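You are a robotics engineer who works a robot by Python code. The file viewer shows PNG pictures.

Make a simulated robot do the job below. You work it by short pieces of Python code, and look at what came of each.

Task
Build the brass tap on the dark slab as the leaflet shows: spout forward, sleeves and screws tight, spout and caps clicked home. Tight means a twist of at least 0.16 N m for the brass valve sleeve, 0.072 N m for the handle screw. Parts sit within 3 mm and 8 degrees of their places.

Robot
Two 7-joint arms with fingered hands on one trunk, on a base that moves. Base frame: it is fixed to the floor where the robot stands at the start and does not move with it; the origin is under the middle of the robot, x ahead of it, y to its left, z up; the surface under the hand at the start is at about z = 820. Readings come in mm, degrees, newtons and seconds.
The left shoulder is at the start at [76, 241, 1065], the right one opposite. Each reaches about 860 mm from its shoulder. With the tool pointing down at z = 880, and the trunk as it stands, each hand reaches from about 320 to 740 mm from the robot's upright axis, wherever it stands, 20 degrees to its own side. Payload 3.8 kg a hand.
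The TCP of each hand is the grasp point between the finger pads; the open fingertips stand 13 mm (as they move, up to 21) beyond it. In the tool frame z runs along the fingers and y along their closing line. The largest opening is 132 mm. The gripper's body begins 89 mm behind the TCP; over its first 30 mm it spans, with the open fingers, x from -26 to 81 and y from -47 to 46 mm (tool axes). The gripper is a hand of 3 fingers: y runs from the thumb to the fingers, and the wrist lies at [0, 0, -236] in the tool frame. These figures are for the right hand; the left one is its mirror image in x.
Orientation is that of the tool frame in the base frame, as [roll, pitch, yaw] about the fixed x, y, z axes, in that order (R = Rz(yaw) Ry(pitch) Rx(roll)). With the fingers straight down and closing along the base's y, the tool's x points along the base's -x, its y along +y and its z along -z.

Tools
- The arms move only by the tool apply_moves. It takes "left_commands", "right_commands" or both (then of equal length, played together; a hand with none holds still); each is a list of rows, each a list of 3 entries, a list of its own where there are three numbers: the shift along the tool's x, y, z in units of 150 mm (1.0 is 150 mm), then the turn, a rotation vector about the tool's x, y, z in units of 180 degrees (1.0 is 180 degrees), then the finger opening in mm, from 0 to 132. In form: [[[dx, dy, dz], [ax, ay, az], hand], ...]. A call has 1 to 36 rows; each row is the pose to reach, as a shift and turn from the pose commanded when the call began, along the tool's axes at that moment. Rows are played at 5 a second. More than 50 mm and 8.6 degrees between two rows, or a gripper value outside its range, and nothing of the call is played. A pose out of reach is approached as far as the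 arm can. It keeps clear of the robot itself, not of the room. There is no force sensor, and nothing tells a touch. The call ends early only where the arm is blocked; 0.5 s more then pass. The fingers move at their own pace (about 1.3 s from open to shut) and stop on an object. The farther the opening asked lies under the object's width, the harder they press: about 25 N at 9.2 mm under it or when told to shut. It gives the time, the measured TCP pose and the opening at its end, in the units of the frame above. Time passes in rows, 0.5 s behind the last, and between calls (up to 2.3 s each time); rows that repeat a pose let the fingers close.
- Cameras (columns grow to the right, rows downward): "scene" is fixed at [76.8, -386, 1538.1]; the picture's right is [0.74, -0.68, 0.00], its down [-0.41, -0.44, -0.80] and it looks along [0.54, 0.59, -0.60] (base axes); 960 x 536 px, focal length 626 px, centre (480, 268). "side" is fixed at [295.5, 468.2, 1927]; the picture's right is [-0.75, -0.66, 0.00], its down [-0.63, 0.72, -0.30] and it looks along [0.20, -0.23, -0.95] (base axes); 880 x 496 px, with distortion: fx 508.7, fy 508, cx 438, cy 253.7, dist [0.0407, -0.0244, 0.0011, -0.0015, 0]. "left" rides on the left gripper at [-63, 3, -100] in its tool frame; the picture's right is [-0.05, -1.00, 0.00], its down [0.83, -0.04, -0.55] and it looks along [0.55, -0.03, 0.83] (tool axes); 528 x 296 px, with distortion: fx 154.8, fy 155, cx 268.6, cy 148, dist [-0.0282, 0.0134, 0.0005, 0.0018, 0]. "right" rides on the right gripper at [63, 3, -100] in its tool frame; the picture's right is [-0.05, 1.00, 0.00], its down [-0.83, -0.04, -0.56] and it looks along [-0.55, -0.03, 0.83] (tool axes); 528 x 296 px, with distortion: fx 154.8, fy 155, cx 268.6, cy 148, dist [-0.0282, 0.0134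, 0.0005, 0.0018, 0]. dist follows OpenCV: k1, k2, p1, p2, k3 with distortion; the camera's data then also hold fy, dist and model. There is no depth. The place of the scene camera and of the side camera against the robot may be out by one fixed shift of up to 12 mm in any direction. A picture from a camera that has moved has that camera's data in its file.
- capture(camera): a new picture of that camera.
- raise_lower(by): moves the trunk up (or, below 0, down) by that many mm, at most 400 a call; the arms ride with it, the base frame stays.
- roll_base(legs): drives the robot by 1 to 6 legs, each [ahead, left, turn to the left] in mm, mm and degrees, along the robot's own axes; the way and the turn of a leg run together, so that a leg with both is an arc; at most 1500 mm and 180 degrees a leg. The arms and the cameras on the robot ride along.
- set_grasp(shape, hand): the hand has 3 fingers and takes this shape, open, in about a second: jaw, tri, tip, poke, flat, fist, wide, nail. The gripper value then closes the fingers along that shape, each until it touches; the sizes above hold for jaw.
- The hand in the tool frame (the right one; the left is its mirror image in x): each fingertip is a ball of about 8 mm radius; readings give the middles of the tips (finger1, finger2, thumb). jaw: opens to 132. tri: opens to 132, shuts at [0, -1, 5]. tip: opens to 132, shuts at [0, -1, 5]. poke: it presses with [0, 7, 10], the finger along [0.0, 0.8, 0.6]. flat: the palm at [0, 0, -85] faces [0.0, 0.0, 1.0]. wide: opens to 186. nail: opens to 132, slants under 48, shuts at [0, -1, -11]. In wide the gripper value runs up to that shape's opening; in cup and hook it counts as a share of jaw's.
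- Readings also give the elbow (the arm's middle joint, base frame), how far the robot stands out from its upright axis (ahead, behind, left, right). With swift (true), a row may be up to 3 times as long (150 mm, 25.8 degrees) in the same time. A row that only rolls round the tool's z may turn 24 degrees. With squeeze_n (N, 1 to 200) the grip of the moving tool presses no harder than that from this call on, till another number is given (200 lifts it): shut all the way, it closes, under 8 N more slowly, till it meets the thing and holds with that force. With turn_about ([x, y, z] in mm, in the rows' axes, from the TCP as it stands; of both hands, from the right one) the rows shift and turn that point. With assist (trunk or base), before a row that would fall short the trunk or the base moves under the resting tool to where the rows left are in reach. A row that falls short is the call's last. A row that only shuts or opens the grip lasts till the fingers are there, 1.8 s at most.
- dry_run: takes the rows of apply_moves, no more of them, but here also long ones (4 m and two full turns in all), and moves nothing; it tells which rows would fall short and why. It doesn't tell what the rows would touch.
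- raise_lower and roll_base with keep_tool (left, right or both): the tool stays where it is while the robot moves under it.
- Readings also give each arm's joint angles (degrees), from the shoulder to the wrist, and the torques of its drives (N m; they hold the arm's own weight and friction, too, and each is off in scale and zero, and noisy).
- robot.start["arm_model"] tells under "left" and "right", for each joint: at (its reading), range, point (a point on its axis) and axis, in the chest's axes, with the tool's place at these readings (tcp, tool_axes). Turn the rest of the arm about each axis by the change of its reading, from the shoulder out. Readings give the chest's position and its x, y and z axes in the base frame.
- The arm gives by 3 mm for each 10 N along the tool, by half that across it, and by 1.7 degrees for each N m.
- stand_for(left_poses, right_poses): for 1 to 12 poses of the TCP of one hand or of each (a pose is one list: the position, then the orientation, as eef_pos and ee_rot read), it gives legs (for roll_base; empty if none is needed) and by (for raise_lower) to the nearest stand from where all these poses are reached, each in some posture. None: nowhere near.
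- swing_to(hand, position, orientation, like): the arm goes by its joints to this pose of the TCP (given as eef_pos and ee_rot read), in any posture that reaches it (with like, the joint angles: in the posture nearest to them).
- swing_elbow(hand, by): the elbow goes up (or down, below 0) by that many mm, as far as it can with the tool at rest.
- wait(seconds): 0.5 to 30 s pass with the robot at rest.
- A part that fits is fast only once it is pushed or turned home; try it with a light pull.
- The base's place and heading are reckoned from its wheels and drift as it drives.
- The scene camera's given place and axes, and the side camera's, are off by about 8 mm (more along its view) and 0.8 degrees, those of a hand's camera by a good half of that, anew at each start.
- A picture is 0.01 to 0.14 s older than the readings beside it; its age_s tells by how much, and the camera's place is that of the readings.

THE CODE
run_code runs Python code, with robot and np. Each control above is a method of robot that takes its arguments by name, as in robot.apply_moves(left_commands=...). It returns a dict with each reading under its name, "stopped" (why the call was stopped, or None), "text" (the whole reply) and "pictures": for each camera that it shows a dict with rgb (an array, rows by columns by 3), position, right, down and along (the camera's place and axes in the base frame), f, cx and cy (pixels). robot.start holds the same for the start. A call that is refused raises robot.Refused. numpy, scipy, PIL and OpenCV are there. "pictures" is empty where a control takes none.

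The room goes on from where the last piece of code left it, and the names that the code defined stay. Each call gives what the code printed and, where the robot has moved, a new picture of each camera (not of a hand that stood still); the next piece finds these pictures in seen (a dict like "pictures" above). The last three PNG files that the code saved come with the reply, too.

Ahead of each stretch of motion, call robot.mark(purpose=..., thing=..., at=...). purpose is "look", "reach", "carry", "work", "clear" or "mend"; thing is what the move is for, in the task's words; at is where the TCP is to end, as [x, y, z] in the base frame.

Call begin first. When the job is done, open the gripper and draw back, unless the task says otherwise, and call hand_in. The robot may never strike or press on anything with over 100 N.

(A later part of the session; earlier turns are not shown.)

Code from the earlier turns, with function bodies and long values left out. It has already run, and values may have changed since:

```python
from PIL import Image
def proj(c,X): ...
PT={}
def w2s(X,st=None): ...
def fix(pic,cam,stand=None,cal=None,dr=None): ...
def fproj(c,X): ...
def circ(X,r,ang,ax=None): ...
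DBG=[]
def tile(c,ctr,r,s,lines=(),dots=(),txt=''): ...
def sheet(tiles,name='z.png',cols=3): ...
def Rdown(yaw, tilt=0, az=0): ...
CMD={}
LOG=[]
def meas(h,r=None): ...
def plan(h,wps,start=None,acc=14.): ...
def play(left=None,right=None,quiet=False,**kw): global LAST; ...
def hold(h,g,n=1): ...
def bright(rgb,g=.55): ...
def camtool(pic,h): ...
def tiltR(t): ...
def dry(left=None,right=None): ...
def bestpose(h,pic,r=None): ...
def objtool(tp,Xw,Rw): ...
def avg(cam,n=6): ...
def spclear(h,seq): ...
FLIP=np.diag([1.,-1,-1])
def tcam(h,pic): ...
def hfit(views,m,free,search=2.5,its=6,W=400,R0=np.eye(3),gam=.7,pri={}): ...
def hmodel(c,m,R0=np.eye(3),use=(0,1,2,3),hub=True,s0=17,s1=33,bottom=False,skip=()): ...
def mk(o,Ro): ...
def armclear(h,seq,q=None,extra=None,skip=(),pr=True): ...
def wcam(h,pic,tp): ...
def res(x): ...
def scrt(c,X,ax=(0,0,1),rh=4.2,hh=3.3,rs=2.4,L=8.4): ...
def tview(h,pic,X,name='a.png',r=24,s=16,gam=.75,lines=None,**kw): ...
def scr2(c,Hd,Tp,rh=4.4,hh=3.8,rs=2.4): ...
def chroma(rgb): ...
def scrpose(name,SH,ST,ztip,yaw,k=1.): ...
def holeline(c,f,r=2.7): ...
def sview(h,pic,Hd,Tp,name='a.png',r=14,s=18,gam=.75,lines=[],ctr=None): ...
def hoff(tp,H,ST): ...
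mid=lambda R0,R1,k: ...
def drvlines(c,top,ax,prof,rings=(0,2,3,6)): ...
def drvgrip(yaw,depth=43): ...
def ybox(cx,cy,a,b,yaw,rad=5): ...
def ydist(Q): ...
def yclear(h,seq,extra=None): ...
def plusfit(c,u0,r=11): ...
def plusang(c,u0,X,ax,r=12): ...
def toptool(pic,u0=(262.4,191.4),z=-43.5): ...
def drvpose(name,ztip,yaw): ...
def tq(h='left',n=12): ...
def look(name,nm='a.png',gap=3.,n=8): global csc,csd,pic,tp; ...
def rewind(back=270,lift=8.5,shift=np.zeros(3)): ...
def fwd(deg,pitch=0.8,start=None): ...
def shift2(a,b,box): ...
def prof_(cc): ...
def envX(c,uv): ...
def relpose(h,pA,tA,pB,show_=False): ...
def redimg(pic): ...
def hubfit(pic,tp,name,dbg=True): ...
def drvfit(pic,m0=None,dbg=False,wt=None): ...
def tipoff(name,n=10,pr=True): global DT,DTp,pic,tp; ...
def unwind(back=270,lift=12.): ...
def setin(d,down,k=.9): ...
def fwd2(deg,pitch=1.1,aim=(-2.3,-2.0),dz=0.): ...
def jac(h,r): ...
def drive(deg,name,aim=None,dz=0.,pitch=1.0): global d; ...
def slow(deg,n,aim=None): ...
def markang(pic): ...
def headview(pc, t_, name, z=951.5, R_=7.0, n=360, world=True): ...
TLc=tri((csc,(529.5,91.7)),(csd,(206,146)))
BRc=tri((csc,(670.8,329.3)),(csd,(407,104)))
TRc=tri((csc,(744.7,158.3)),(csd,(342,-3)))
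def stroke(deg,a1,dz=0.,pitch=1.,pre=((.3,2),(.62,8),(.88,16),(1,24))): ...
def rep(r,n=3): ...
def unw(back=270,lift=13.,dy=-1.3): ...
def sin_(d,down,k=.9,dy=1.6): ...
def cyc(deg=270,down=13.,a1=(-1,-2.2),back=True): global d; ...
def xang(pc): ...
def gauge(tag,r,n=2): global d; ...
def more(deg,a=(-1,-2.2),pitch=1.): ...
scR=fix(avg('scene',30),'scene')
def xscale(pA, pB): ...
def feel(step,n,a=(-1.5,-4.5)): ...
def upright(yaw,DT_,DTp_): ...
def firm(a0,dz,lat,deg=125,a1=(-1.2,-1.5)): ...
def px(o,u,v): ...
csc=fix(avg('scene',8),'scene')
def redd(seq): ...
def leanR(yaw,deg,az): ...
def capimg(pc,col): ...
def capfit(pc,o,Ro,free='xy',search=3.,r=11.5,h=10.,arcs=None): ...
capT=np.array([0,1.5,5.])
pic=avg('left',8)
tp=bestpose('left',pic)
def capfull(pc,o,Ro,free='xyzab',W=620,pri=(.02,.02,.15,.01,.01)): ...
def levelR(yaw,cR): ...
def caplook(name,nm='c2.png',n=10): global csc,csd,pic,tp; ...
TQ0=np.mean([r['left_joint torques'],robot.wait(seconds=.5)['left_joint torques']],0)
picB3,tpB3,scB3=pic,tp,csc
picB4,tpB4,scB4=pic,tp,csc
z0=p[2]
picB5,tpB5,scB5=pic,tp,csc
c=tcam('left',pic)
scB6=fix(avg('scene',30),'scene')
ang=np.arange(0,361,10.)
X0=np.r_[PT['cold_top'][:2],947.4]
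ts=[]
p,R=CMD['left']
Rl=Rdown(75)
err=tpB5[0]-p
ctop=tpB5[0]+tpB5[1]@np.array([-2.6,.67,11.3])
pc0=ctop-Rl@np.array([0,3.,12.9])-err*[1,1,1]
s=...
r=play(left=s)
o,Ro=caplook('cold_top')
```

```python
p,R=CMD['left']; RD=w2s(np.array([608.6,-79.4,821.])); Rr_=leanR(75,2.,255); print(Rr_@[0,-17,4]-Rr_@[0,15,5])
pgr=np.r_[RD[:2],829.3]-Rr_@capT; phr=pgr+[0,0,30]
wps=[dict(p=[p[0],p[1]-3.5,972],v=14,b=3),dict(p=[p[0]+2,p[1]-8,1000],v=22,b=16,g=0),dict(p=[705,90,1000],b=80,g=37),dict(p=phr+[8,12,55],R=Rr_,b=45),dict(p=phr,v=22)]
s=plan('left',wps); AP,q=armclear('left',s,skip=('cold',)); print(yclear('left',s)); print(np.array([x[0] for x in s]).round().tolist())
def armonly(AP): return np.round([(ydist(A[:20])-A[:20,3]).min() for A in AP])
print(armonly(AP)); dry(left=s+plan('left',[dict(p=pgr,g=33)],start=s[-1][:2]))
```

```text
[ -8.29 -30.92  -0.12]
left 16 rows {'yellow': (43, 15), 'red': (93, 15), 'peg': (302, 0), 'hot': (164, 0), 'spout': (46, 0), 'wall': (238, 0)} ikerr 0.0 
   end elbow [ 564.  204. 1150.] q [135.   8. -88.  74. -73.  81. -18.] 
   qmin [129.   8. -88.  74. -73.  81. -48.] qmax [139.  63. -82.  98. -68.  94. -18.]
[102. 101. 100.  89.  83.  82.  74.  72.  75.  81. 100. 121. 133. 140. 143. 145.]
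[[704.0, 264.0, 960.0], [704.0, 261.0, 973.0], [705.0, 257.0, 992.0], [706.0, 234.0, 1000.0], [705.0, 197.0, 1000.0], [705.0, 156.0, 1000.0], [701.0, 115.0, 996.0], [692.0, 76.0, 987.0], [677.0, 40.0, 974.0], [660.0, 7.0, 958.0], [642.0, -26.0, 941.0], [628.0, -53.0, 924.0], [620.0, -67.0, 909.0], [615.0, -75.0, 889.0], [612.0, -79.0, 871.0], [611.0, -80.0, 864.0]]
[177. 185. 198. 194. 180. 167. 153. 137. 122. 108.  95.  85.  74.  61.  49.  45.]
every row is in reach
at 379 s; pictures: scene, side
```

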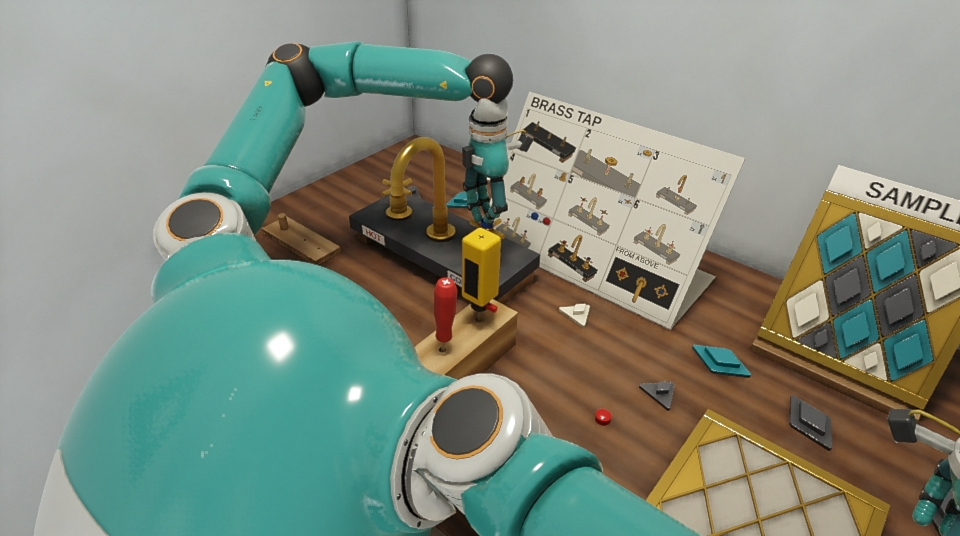

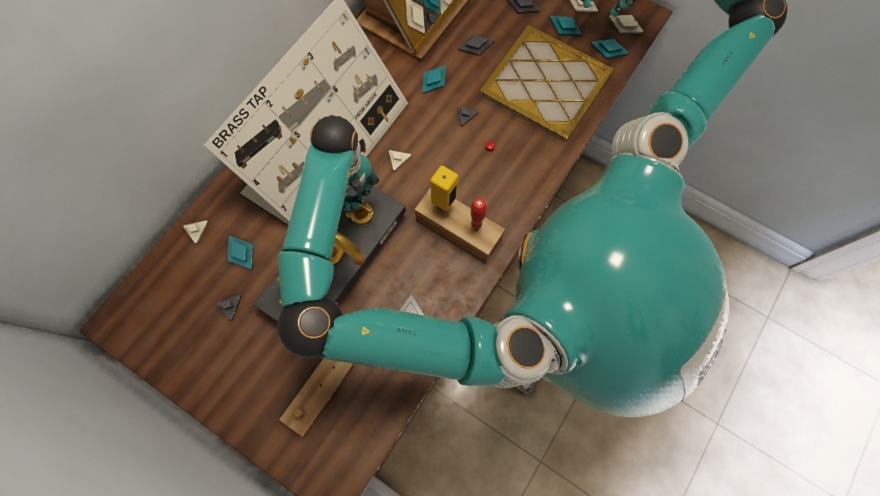

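```python
print([(i,LOG[i]['left_elbow'],LOG[i]['left_eef_pos']) for i in (46,47,48)])
phr=pgr+[0,0,65]
wps=[dict(p=[p[0],p[1]-3.5,972],v=14,b=3),dict(p=[p[0]+2,p[1]-8,1000],v=22,b=16,g=0),dict(p=[705,90,1000],b=80,g=37),dict(p=phr+[10,16,35],R=Rr_,b=40),dict(p=phr,v=24)]
s=plan('left',wps); AP,q=armclear('left',s,skip=('cold',)); print(armonly(AP).min(),yclear('left',s).min())
robot.mark(purpose='reach',thing='red cap',at=list(map(float,pgr)))
r=play(left=s)
AP,q=armclear('left',plan('left',[dict(p=pgr,g=33)]),skip=('cold',)); print(armonly(AP))
pic=avg('left',10); tp=bestpose('left',pic); o,Ro=objtool(tp,np.array([608.6,-79.4,821.]),np.eye(3)); print(o); DBG.clear()
for fr in ('xy','xyz'):
    f,e=capfit(pic,o,Ro,fr); print(f,e,'stand',tp[0]+tp[1]@f[:3])
scB7=fix(avg('scene',20),'scene'); sdB7=fix(avg('side',20),'side')
for c_ in (scB7,sdB7): DBG.append(tile(dict(c_,rgb=bright(c_['rgb'],.7)),proj(c_,X0+[0,0,3]),12,20,[fproj(c_,circ(X0,11.5,ang,np.eye(3))),fproj(c_,circ(X0+[0,0,10],11.5,ang,np.eye(3)))],np.zeros((0,2)),''))
sheet(DBG,'c2.png',4); print(tp[0],meas('left')[0],camtool(pic,'left')[0])
```

```text
[(46, [427.4, 657.5, 1157.3], [675.7, 482.2, 913.9]), (47, [528.0, 228.8, 1188.3], [518.2, -58.2, 876.0]), (48, [532.4, 226.4, 1162.9], [518.3, -59.8, 836.4])]
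left 15 rows {'yellow': (67, 14), 'red': (106, 14), 'peg': (302, 0), 'hot': (164, 0), 'spout': (46, 0), 'wall': (238, 0)} ikerr 0.0 
   end elbow [ 560.  205. 1168.] q [138.   9. -86.  73. -70.  84. -19.] 
   qmin [129.   9. -86.  73. -71.  84. -48.] qmax [140.  63. -82.  98. -67.  94. -19.]
68.0 73.0
left t=382.9 p=[612.3 -78.8 901. ] err=[0.87 1.22 1.76] rerr=[0.05, -0.22, 0.2] w=37.0 elb=[562.6, 208.3, 1169.6]
   q=[138.1, 9.0, -85.1, 73.6, -71.0, 84.1, -18.5] tips=[[-11.7, 26.9, 4.8], [12.0, 27.2, 5.1], [0.3, -28.4, 4.1]]
   tq=[12.89, 7.62, 5.62, -1.41, -0.12, -0.02, 0.01]
left 5 rows {'yellow': (22, 4), 'red': (78, 4), 'peg': (399, 3), 'hot': (290, 4), 'spout': (113, 4), 'wall': (383, 3)} ikerr 0.0 
   end elbow [ 569.  202. 1132.] q [133.   6. -89.  74. -75.  78. -17.] 
   qmin [133.   6. -89.  73. -75.  78. -18.] qmax [138.   8. -85.  74. -71.  84. -17.]
[63. 53. 37. 27. 23.]
[ 0.73 -3.11 79.52]
[ 0.94 -4.23 79.52  2.13  0.14] 0.12 stand [611.37 -79.44 820.96]
[ 1.73 -4.29 81.79  2.13  0.14] 0.09 stand [610.62 -79.22 818.68]
[612.42 -78.4  900.58] [612.3 -78.8 901. ] [612.55 -77.99 900.17]
at 383 s; pictures: scene, left, side, c2.png
```

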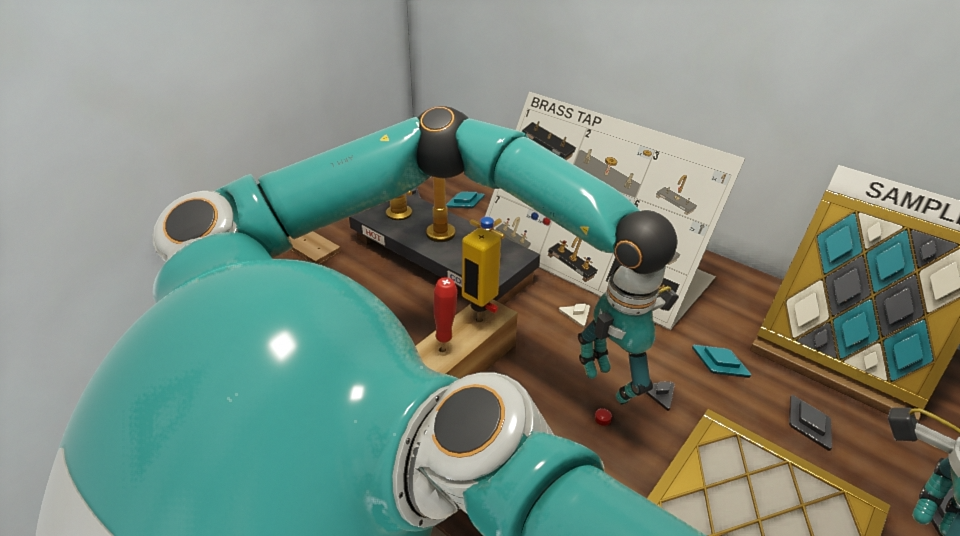

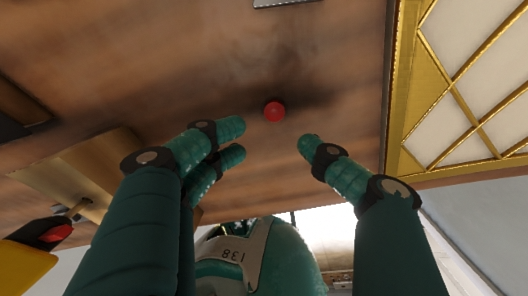

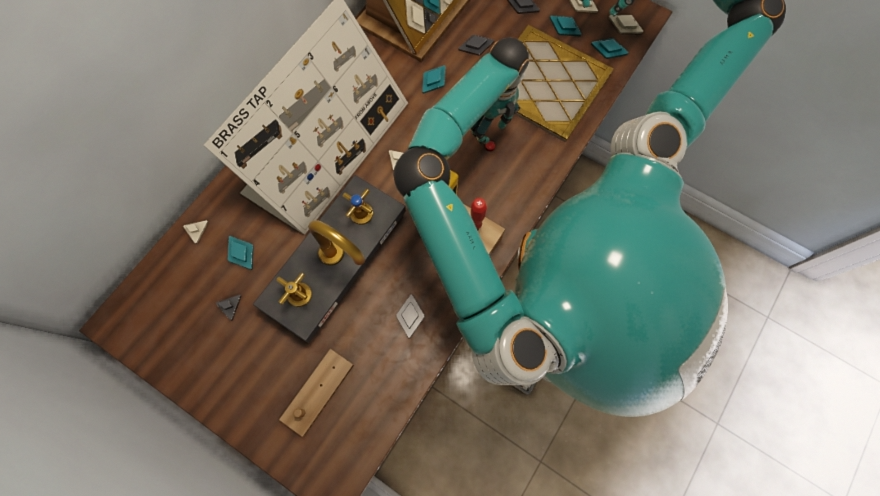

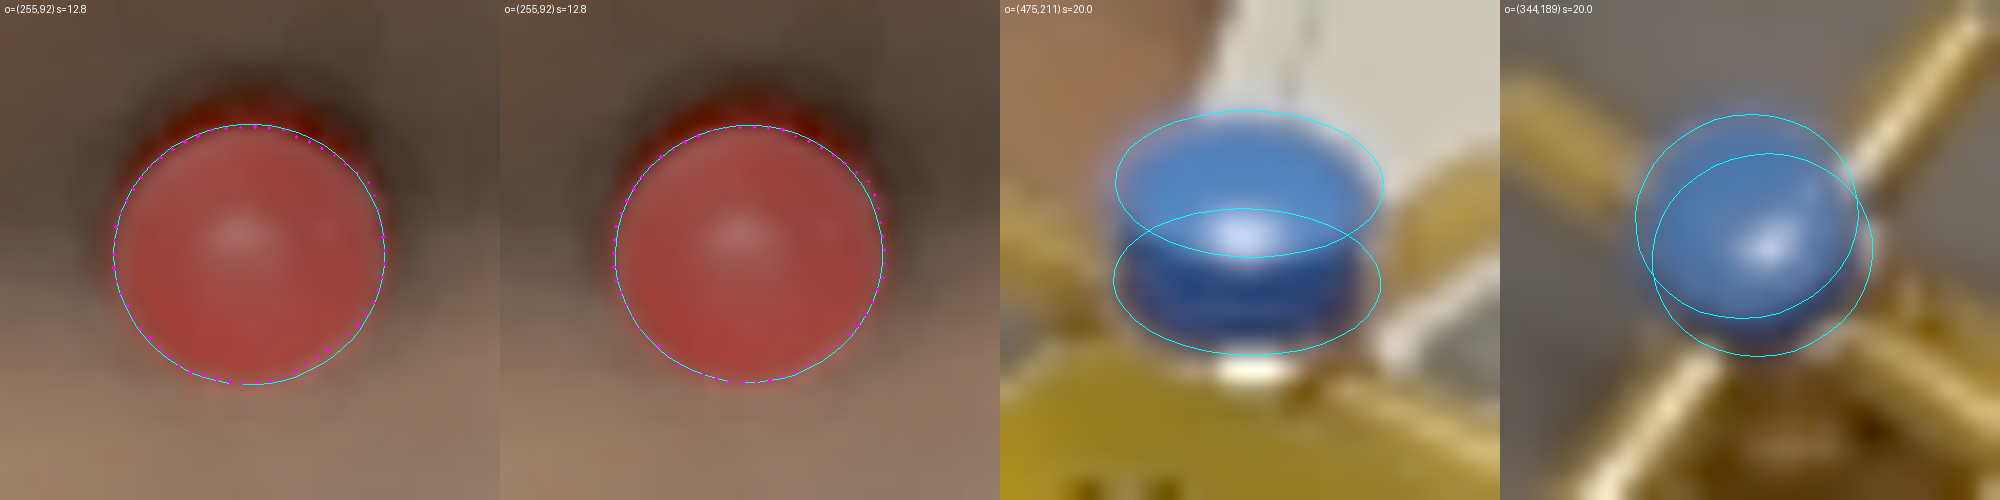

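```python
err=tp[0]-CMD['left'][0]; pgr=np.array([611.3,-79.4,828.9])-Rr_@capT-err*[.8,.7,1]; print(err,pgr)
s=plan('left',[dict(p=pgr+[0,0,10],v=22,b=4),dict(p=pgr,v=6,g=33)])
r=play(left=s)
pic=avg('left',6); tp=bestpose('left',pic); o,Ro=objtool(tp,np.array([607.4,-79.7,821.]),np.eye(3)); DBG.clear(); f,e=capfit(pic,o,Ro,'xy'); print(o,f,e,tp[0],'axis at tips',f[:3]+Ro[:,2]*8)
if np.hypot(*((f[:3]+Ro[:,2]*8)[:2]-[0,1.5]))<3 and tp[0][2]<835:
    r=play(left=hold('left',0),squeeze_n=12); picR0=pic=avg('left',10); Rcap=Ro.copy(); oR0=f[:3].copy()
    f,e=capfull(pic,oR0,Rcap); print(f,e)
sheet(DBG,'c2.png',2)
```

```text
[1.   1.63 1.34] [610.07 -82.15 832.51]
left t=384.6 p=[610.5 -84.2 833.4] err=[ 0.43 -2.05  0.89] rerr=[-0.15, -0.17, 0.2] w=31.8 elb=[565.1, 199.1, 1132.9]
   q=[133.3, 5.9, -90.1, 73.9, -74.6, 77.8, -17.0] tips=[[-11.5, 23.7, 5.4], [11.7, 23.2, 4.5], [0.7, -21.9, 3.3]]
   tq=[12.25, 5.63, 4.83, -1.07, 0.0, -0.13, 0.0]
[ 0.88  3.53 11.91] [-0.92  3.79 11.91  1.93  0.13] 0.13 [610.47 -82.72 832.79] axis at tips [-0.94  4.06  3.91]
left t=385.9 p=[609.3 -85.8 836.6] err=[-0.77 -3.65  4.09] rerr=[-0.44, -0.09, 0.2] w=14.8 elb=[567.0, 200.4, 1135.5]
   q=[133.3, 6.0, -90.0, 73.9, -74.6, 77.6, -17.0] tips=[[-12.5, 12.2, 5.4], [12.6, 13.8, 5.1], [0.2, -18.3, 3.9]]
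   tq=[11.16, 5.71, 3.4, -1.31, -0.3, 0.58, 0.02]
[-1.07  0.19 10.12 -0.31  0.11] 0.16
at 386 s; pictures: scene, left, side, c2.png
```

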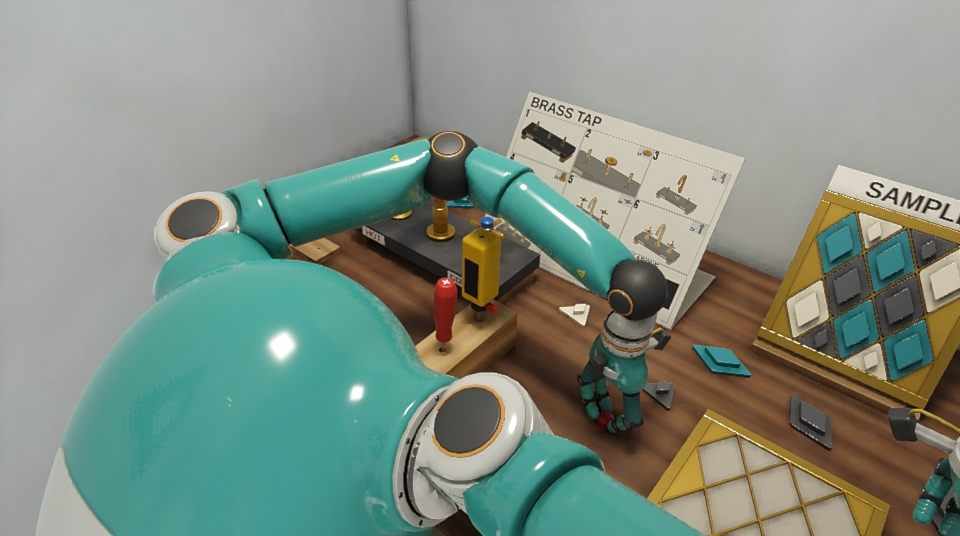

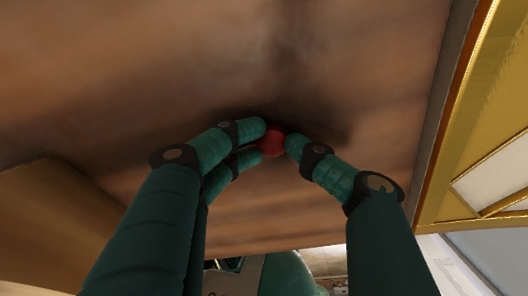

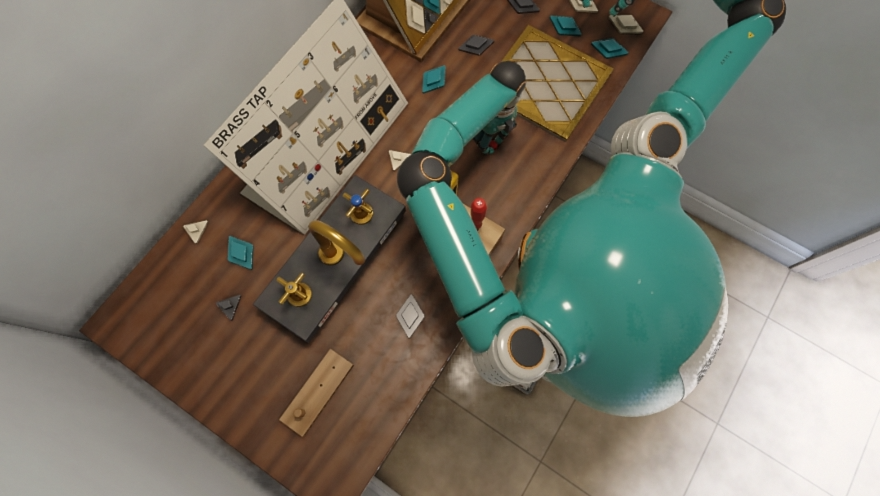

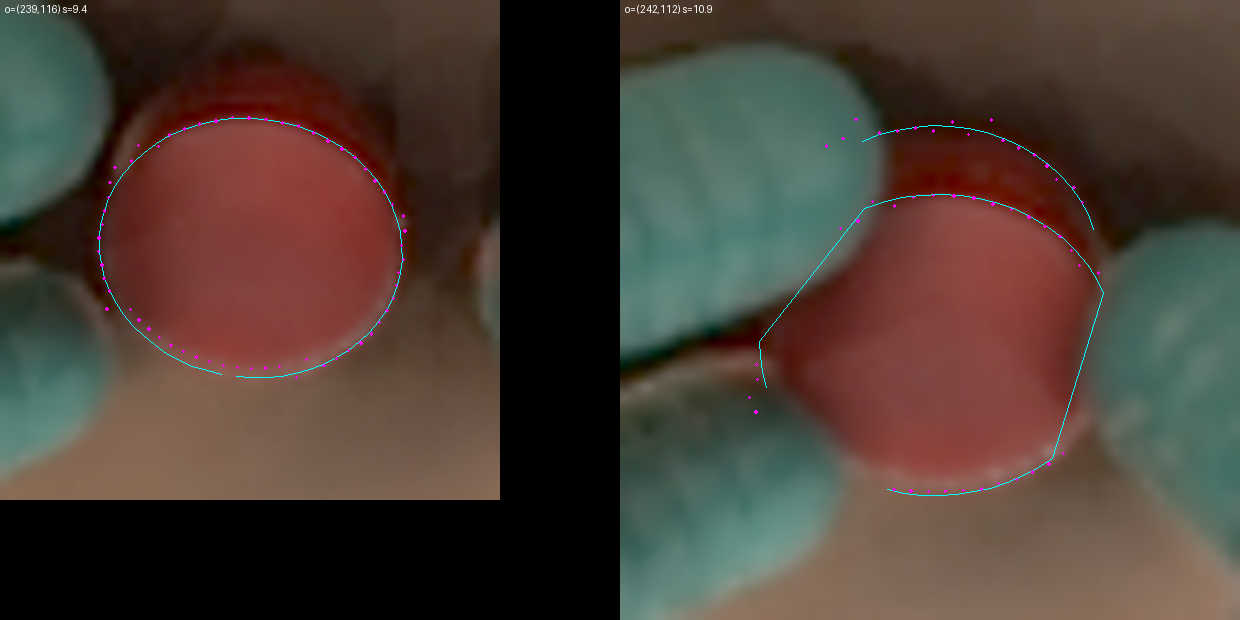

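```python
p,R=CMD['left']; phot=w2s(np.r_[PT['hot_top'][:2],947.4])
robot.mark(purpose='carry',thing='red cap to the hot handle',at=list(map(float,phot+[0,0,12])))
r=play(left=[(p+[0,0,z],R,0) for z in (5,13,23,33,39)])
picR1=pic=avg('left',14); tp=bestpose('left',pic); DBG.clear()
ARC_T=[(-15,48),(105,196),(262,278)]; ARC_B=[(105,196)]
f,e=capfull(pic,np.array([-1,0.2,11.5]),Rcap); print(f,e)
f2,e=capfull(pic,f[:3],tiltR(f[3:])@FLIP); print(f2,e)
DBG.append(Image.fromarray(bright(pic['rgb'][110:170,242:302],.5)).resize((620,620),Image.BICUBIC))
sheet(DBG,'c2.png',3)
```

```text
left t=387.2 p=[612.6 -83.8 871.7] err=[ 2.53 -1.65  0.19] rerr=[-0.08, -0.29, 0.2] w=14.6 elb=[563.1, 202.2, 1156.6]
   q=[136.3, 7.3, -87.3, 73.6, -72.3, 81.2, -17.7] tips=[[-12.5, 12.2, 5.4], [12.6, 13.8, 5.1], [-0.2, -17.0, 3.4]]
   tq=[13.19, 6.95, 5.59, -1.8, -0.01, 0.14, -0.05]
[ 1.86 -0.25 15.77  1.95 -1.65] 0.1
[ 1.91 -0.27 15.86  2.08 -1.57] 0.08
at 387 s; pictures: scene, left, side, c2.png
```

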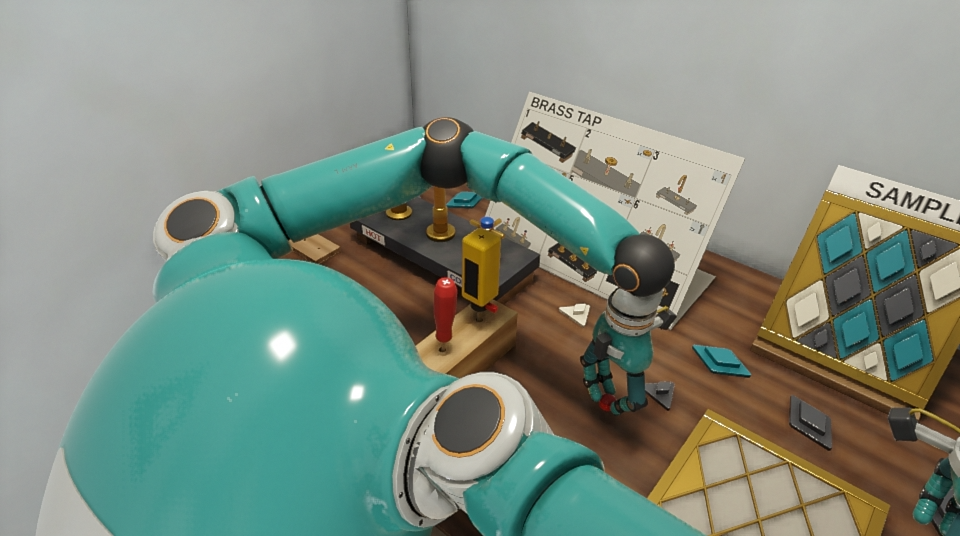

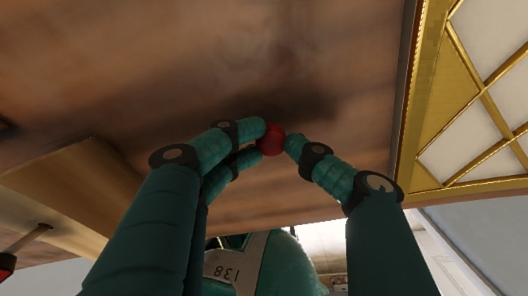

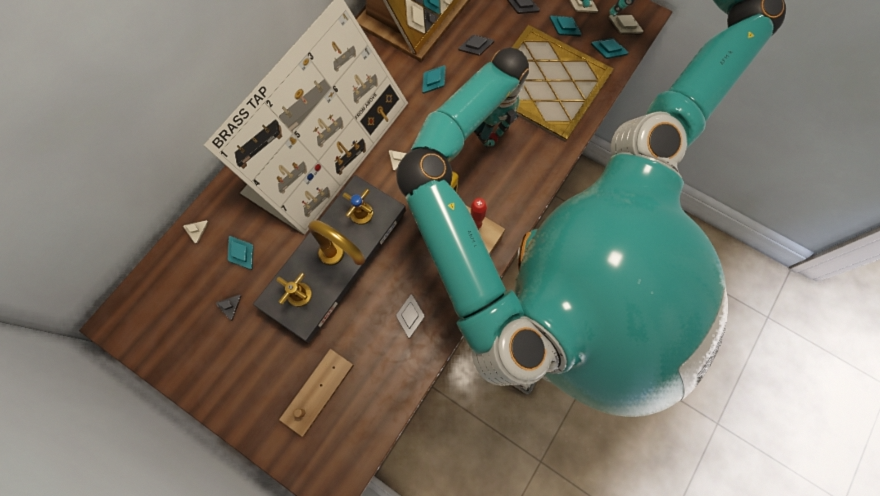

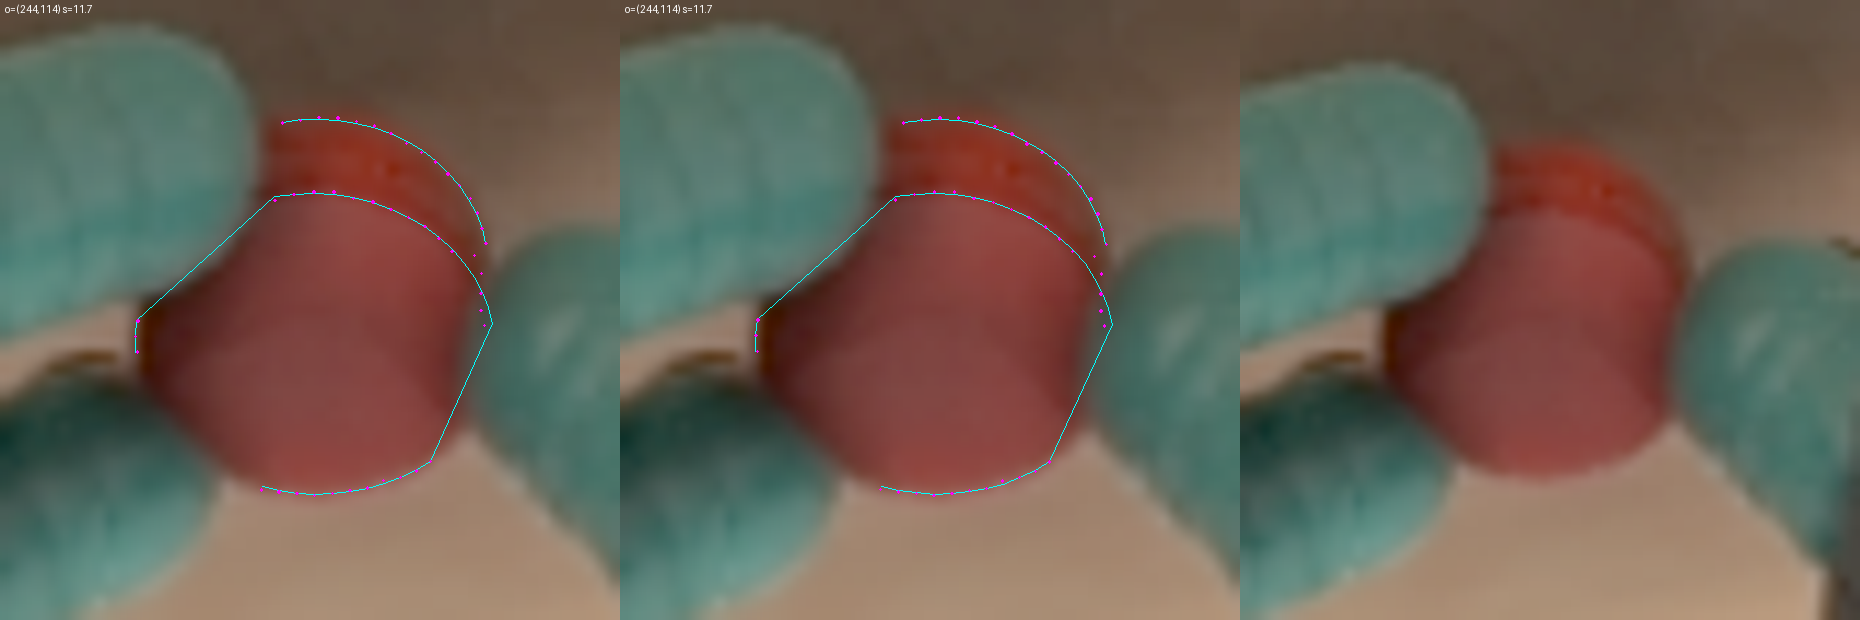

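```python
cO=np.array([.7,-.1,13.7]); cR=tiltR((2.,.1))@FLIP
Rp=levelR(75,cR); ph=phot+[0,0,15]-Rp@cO; p,R=CMD['left']
s=plan('left',[dict(p=[655,0,975],b=60,v=40),dict(p=[745,220,1012],b=90),dict(p=[778,390,1012],R=Rp,b=60),dict(p=ph+[22,-2,24],b=28),dict(p=ph,v=16)])
AP,q=armclear('left',s,skip=('hot',)); print(yclear('left',s),spclear('left',s),armonly(AP)); print(np.array([x[0] for x in s]).round().tolist())
nl=np.cross(TRc[0]-TLc[0],BRc[0]-TRc[0]); nl/=np.linalg.norm(nl); nl*=np.sign(nl[2]); print('leaflet',min((((A[:,:3]-w2s(TLc[0]))@nl)-A[:,3]).min() for A in AP))
dry(left=s)
```

```text
left 21 rows {'yellow': (52, 0), 'red': (99, 0), 'peg': (229, 20), 'cold': (50, 10), 'spout': (18, 16), 'wall': (122, 20)} ikerr 0.0 
   end elbow [ 406.  601. 1178.] q [127.  90. -86.  99. -74.  95. -75.] 
   qmin [127.   8. -87.  74. -74.  82. -76.] qmax [140.  90. -83.  99. -67.  99. -18.]
[149. 138. 121. 102.  84.  71.  69.  73.  91. 110. 127. 149. 175. 204. 229. 247. 260. 269. 272. 271. 270.] [379. 365. 343. 319. 294. 263. 228. 191. 155. 121.  90.  66.  51.  53.  45.  22.  14.  26.  35.  39.  41.] [ 53.  62.  79.  98. 115. 127. 138. 151. 166. 184. 204. 225. 247. 256. 263. 271. 274. 274. 274. 274. 274.]
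[[612.0, -78.0, 876.0], [619.0, -66.0, 891.0], [629.0, -47.0, 916.0], [642.0, -23.0, 944.0], [656.0, 5.0, 966.0], [671.0, 40.0, 981.0], [687.0, 77.0, 988.0], [702.0, 115.0, 994.0], [717.0, 152.0, 1001.0], [731.0, 191.0, 1006.0], [743.0, 229.0, 1009.0], [754.0, 269.0, 1011.0], [762.0, 309.0, 1012.0], [769.0, 349.0, 1012.0], [764.0, 390.0, 1010.0], [746.0, 426.0, 1007.0], [721.0, 455.0, 1003.0], [704.0, 473.0, 999.0], [692.0, 481.0, 992.0], [681.0, 482.0, 981.0], [677.0, 483.0, 976.0]]
leaflet 90.4943961240131
every row is in reach
at 387 s; pictures: scene, side
```

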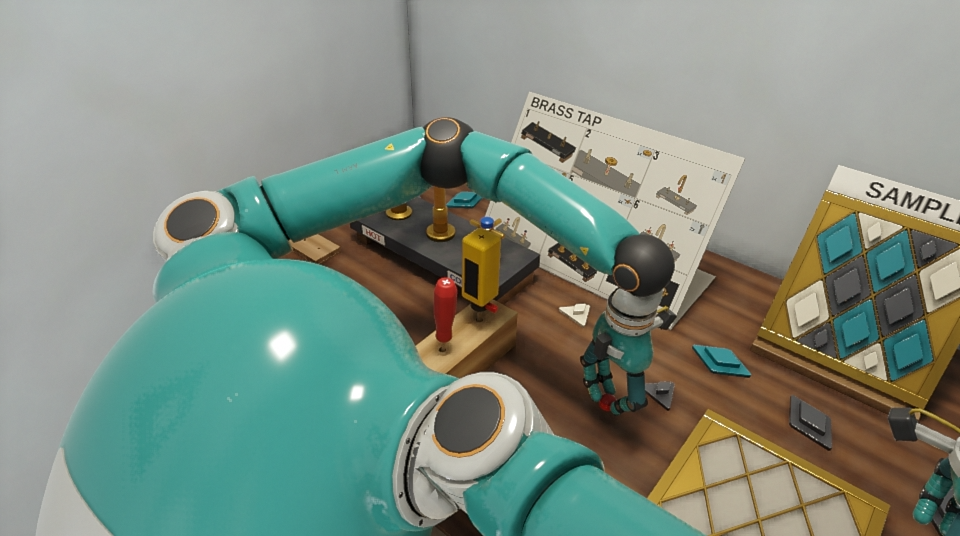

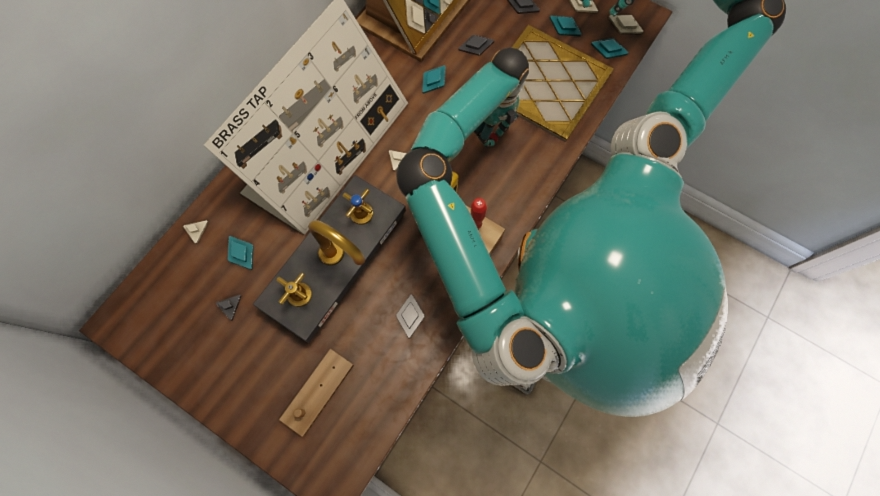

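```python
s=plan('left',[dict(p=[655,0,975],b=60,v=40),dict(p=[745,220,1012],b=90),dict(p=[780,450,1012],R=Rp,b=70),dict(p=ph+[24,6,22],b=26),dict(p=ph,v=16)])
AP,q=armclear('left',s,skip=('hot',)); sp=spclear('left',s); print(sp); print(np.array([x[0] for x in s[-9:]]).round().tolist())
if dry(left=s) and sp.min()>30:
    r=play(left=s); o,Ro=caplook('hot_top')
    DBG.clear(); c=tcam('left',pic); m=mk(o,Ro); print([(k,hmodel(c,m,FLIP,use=(k,),hub=False)[0][0].mean(0).round()) for k in range(4)])
    m1=hfit([(c,dict(use=(2,3),hub=False,s0=18,s1=35))],m,['x','y','yaw'],R0=FLIP,W=600,search=3); m2=hfit([(c,dict(use=(2,3),hub=False,s0=18,s1=35))],m1,['x','y','yaw','z'],R0=FLIP,W=600)
    f,e=capfull(pic,np.array([1.9,-.27,15.86]),tiltR((2.1,-1.6))@FLIP); print(f,e); sheet(DBG,'c3.png',3)
    print(tp[0],meas('left')[0],camtool(pic,'left')[0])
```

```text
left 22 rows {'yellow': (52, 0), 'red': (99, 0), 'peg': (229, 21), 'cold': (49, 10), 'spout': (39, 17), 'wall': (122, 21)} ikerr 0.0 
   end elbow [ 406.  601. 1178.] q [127.  90. -86.  99. -74.  95. -75.] 
   qmin [127.   8. -87.  74. -75.  82. -80.] qmax [140.  90. -83.  99. -67. 100. -18.]
[379. 366. 345. 321. 296. 267. 233. 196. 161. 128.  96.  69.  51.  46.  53.  48.  42.  35.  37.  40.  41.  41.]
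[[763.0, 340.0, 1012.0], [769.0, 379.0, 1012.0], [771.0, 419.0, 1011.0], [757.0, 456.0, 1008.0], [728.0, 476.0, 1003.0], [706.0, 484.0, 997.0], [693.0, 486.0, 990.0], [682.0, 484.0, 980.0], [677.0, 483.0, 976.0]]
every row is in reach
left t=392.0 p=[677.9 481.9 976.6] err=[ 0.92 -0.62  0.5 ] rerr=[0.34, 0.12, 0.2] w=13.7 elb=[409.5, 601.2, 1176.1]
   q=[124.8, 89.8, -83.5, 98.3, -74.5, 96.1, -74.2] tips=[[-12.5, 12.2, 5.4], [12.6, 13.8, 5.1], [-0.2, -17.0, 3.4]]
   tq=[9.47, 2.06, 6.07, -1.24, -0.01, -0.02, 0.02]
hub in tool [ 1.49 -0.73 29.55] cap in tool [ 0.7 -0.1 13.7] world off [ -0.8    0.22 -15.86]
[(0, array([248., 138.])), (1, array([284., 145.])), (2, array([297., 112.])), (3, array([257., 101.]))]
{'x': 0.76, 'y': -1.0, 'z': 29.55, 'yaw': -67.52, 'a': 2.3, 'b': -0.16, 'ri': 2.7, 'zs': -6.63, 'rs': 4.74, 'rh': 11.76, 'hh': 17.66} 0.23
{'x': 6.33, 'y': -1.85, 'z': 41.69, 'yaw': -67.66, 'a': 2.3, 'b': -0.16, 'ri': 2.7, 'zs': -6.63, 'rs': 4.74, 'rh': 11.76, 'hh': 17.66} 0.09
[ 1.48  0.05 15.7  -0.51 -2.32] 0.11
[677.83 482.21 976.95] [677.9 481.9 976.6] [677.75 482.53 977.29]
at 392 s; pictures: scene, left, side, c2.png, c3.png
```

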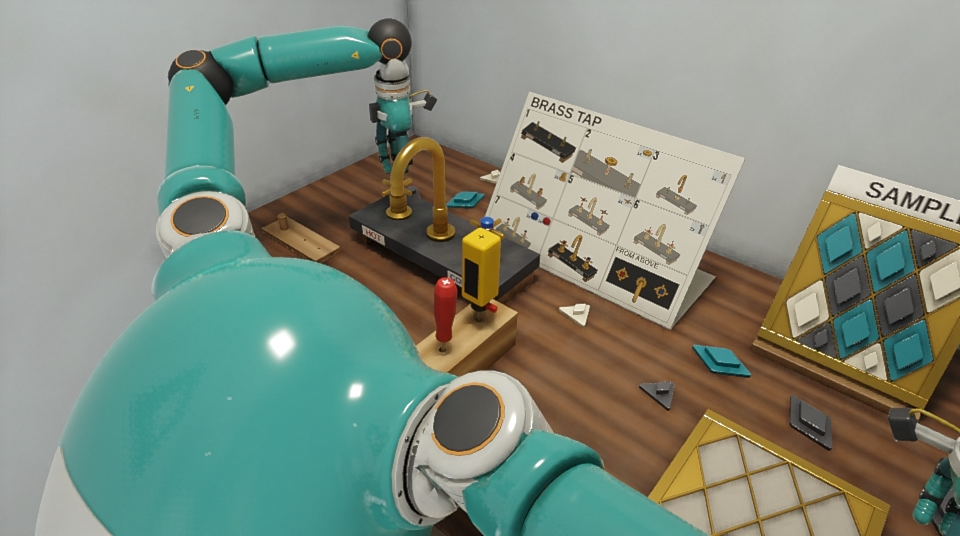

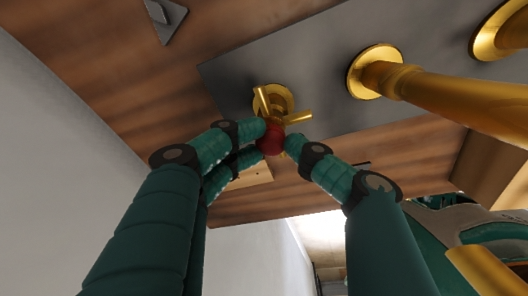

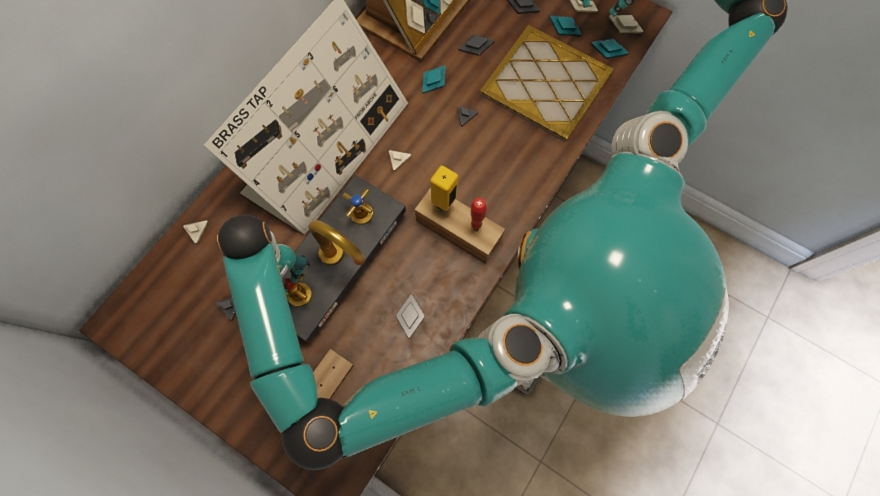

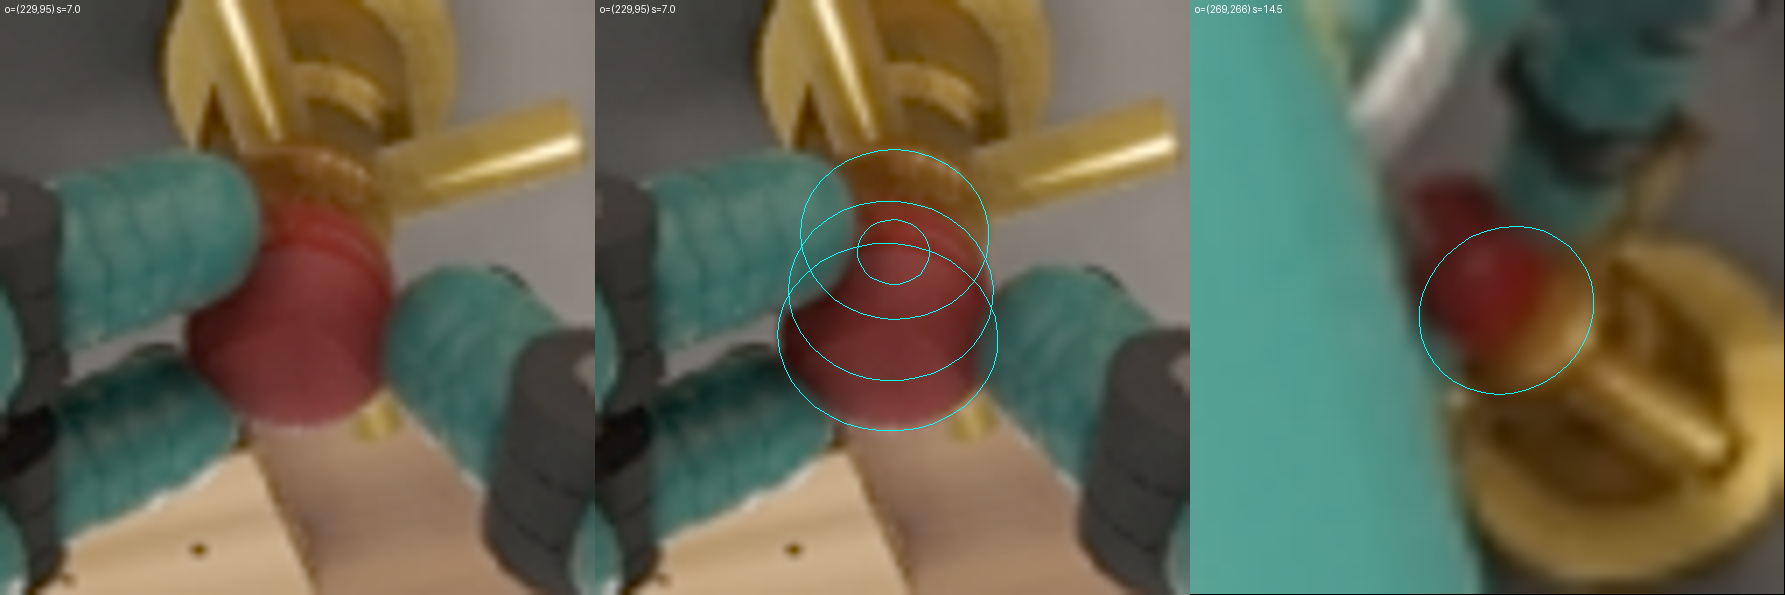

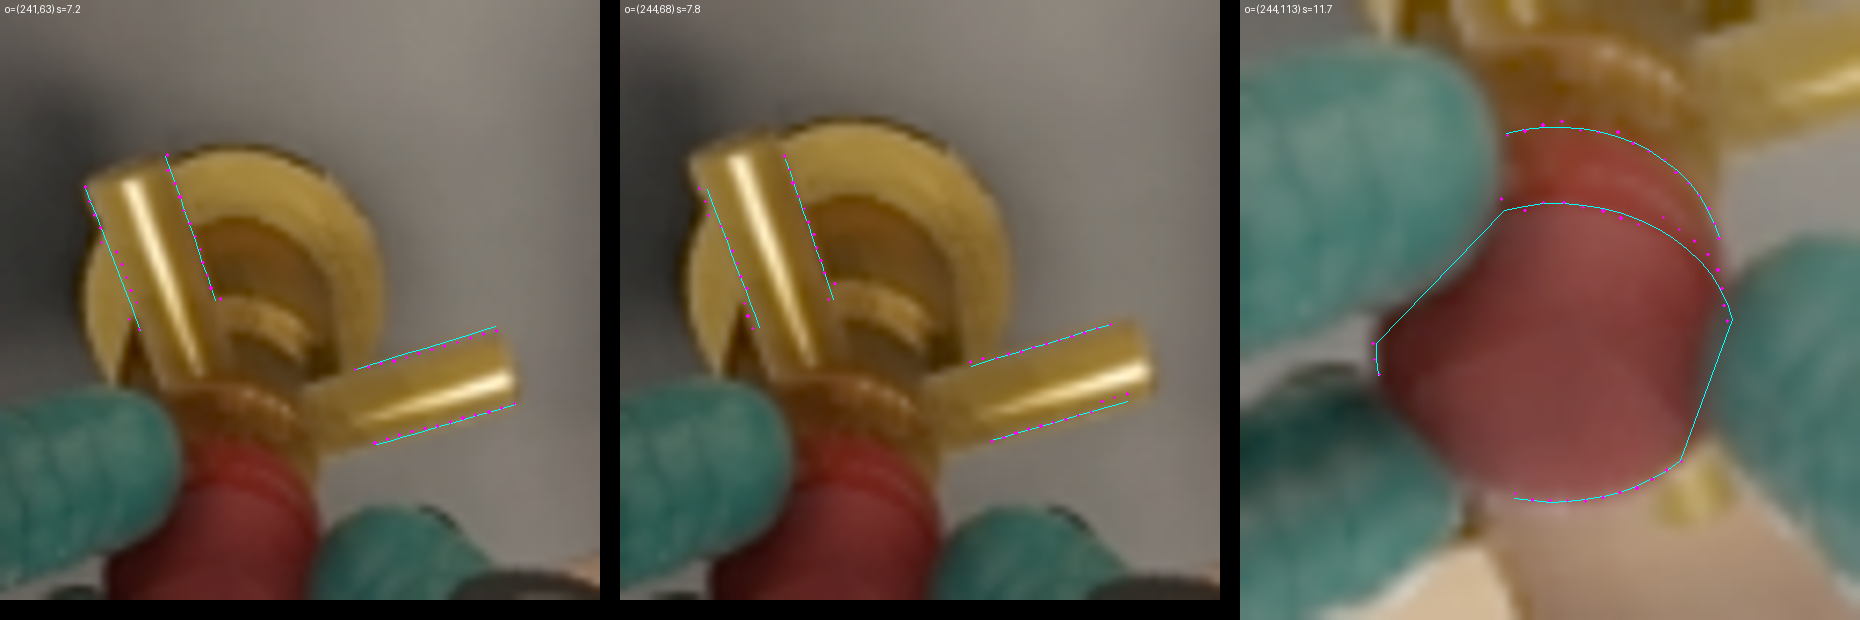

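```python
p,R=CMD['left']; sh=np.array([-1.,.3,0]); TQ0=np.mean([r['left_joint torques'],robot.wait(seconds=.5)['left_joint torques']],0)
s=[(p+sh*a-[0,0,z],R,0) for a,z in ((.7,2.5),(1,7),(1,11),(1,14),(1,16))]
r=play(left=s); print(np.array(r['left_joint torques'])-TQ0); o,Ro=caplook('hot_top'); picR2=pic
def spokes(o,Ro):
    DBG.clear(); c=tcam('left',pic); return hfit([(c,dict(use=(2,3),hub=False,s0=18,s1=35))],mk(o,Ro),['x','y','yaw'],R0=FLIP,W=600,search=3)
m1=spokes(o,Ro)
sheet([Image.fromarray(bright(pic['rgb'][100:160,242:302],.55)).resize((840,840),Image.BICUBIC)],'c3.png',1)
```

```text
left t=393.7 p=[676.8 482.3 960.7] err=[ 0.82 -0.52  0.6 ] rerr=[0.27, 0.24, 0.2] w=13.8 elb=[406.4, 599.4, 1176.0]
   q=[124.1, 90.2, -85.6, 99.7, -75.0, 93.3, -74.0] tips=[[-12.5, 12.2, 5.4], [12.6, 13.8, 5.1], [-0.2, -17.0, 3.4]]
   tq=[9.05, 2.42, 6.01, -0.93, -0.18, 0.16, -0.06]
[-0.67  0.74 -0.15  0.43 -0.12  0.14 -0.06]
hub in tool [ 0.1  -0.75 13.19] cap in tool [ 0.7 -0.1 13.7] world off [ 0.41 -0.8   0.48]
{'x': -0.43, 'y': -0.54, 'z': 13.19, 'yaw': -67.54, 'a': 2.21, 'b': -0.18, 'ri': 2.7, 'zs': -6.63, 'rs': 4.74, 'rh': 11.76, 'hh': 17.66} 0.21
at 394 s; pictures: scene, left, side, c2.png, c3.png
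```

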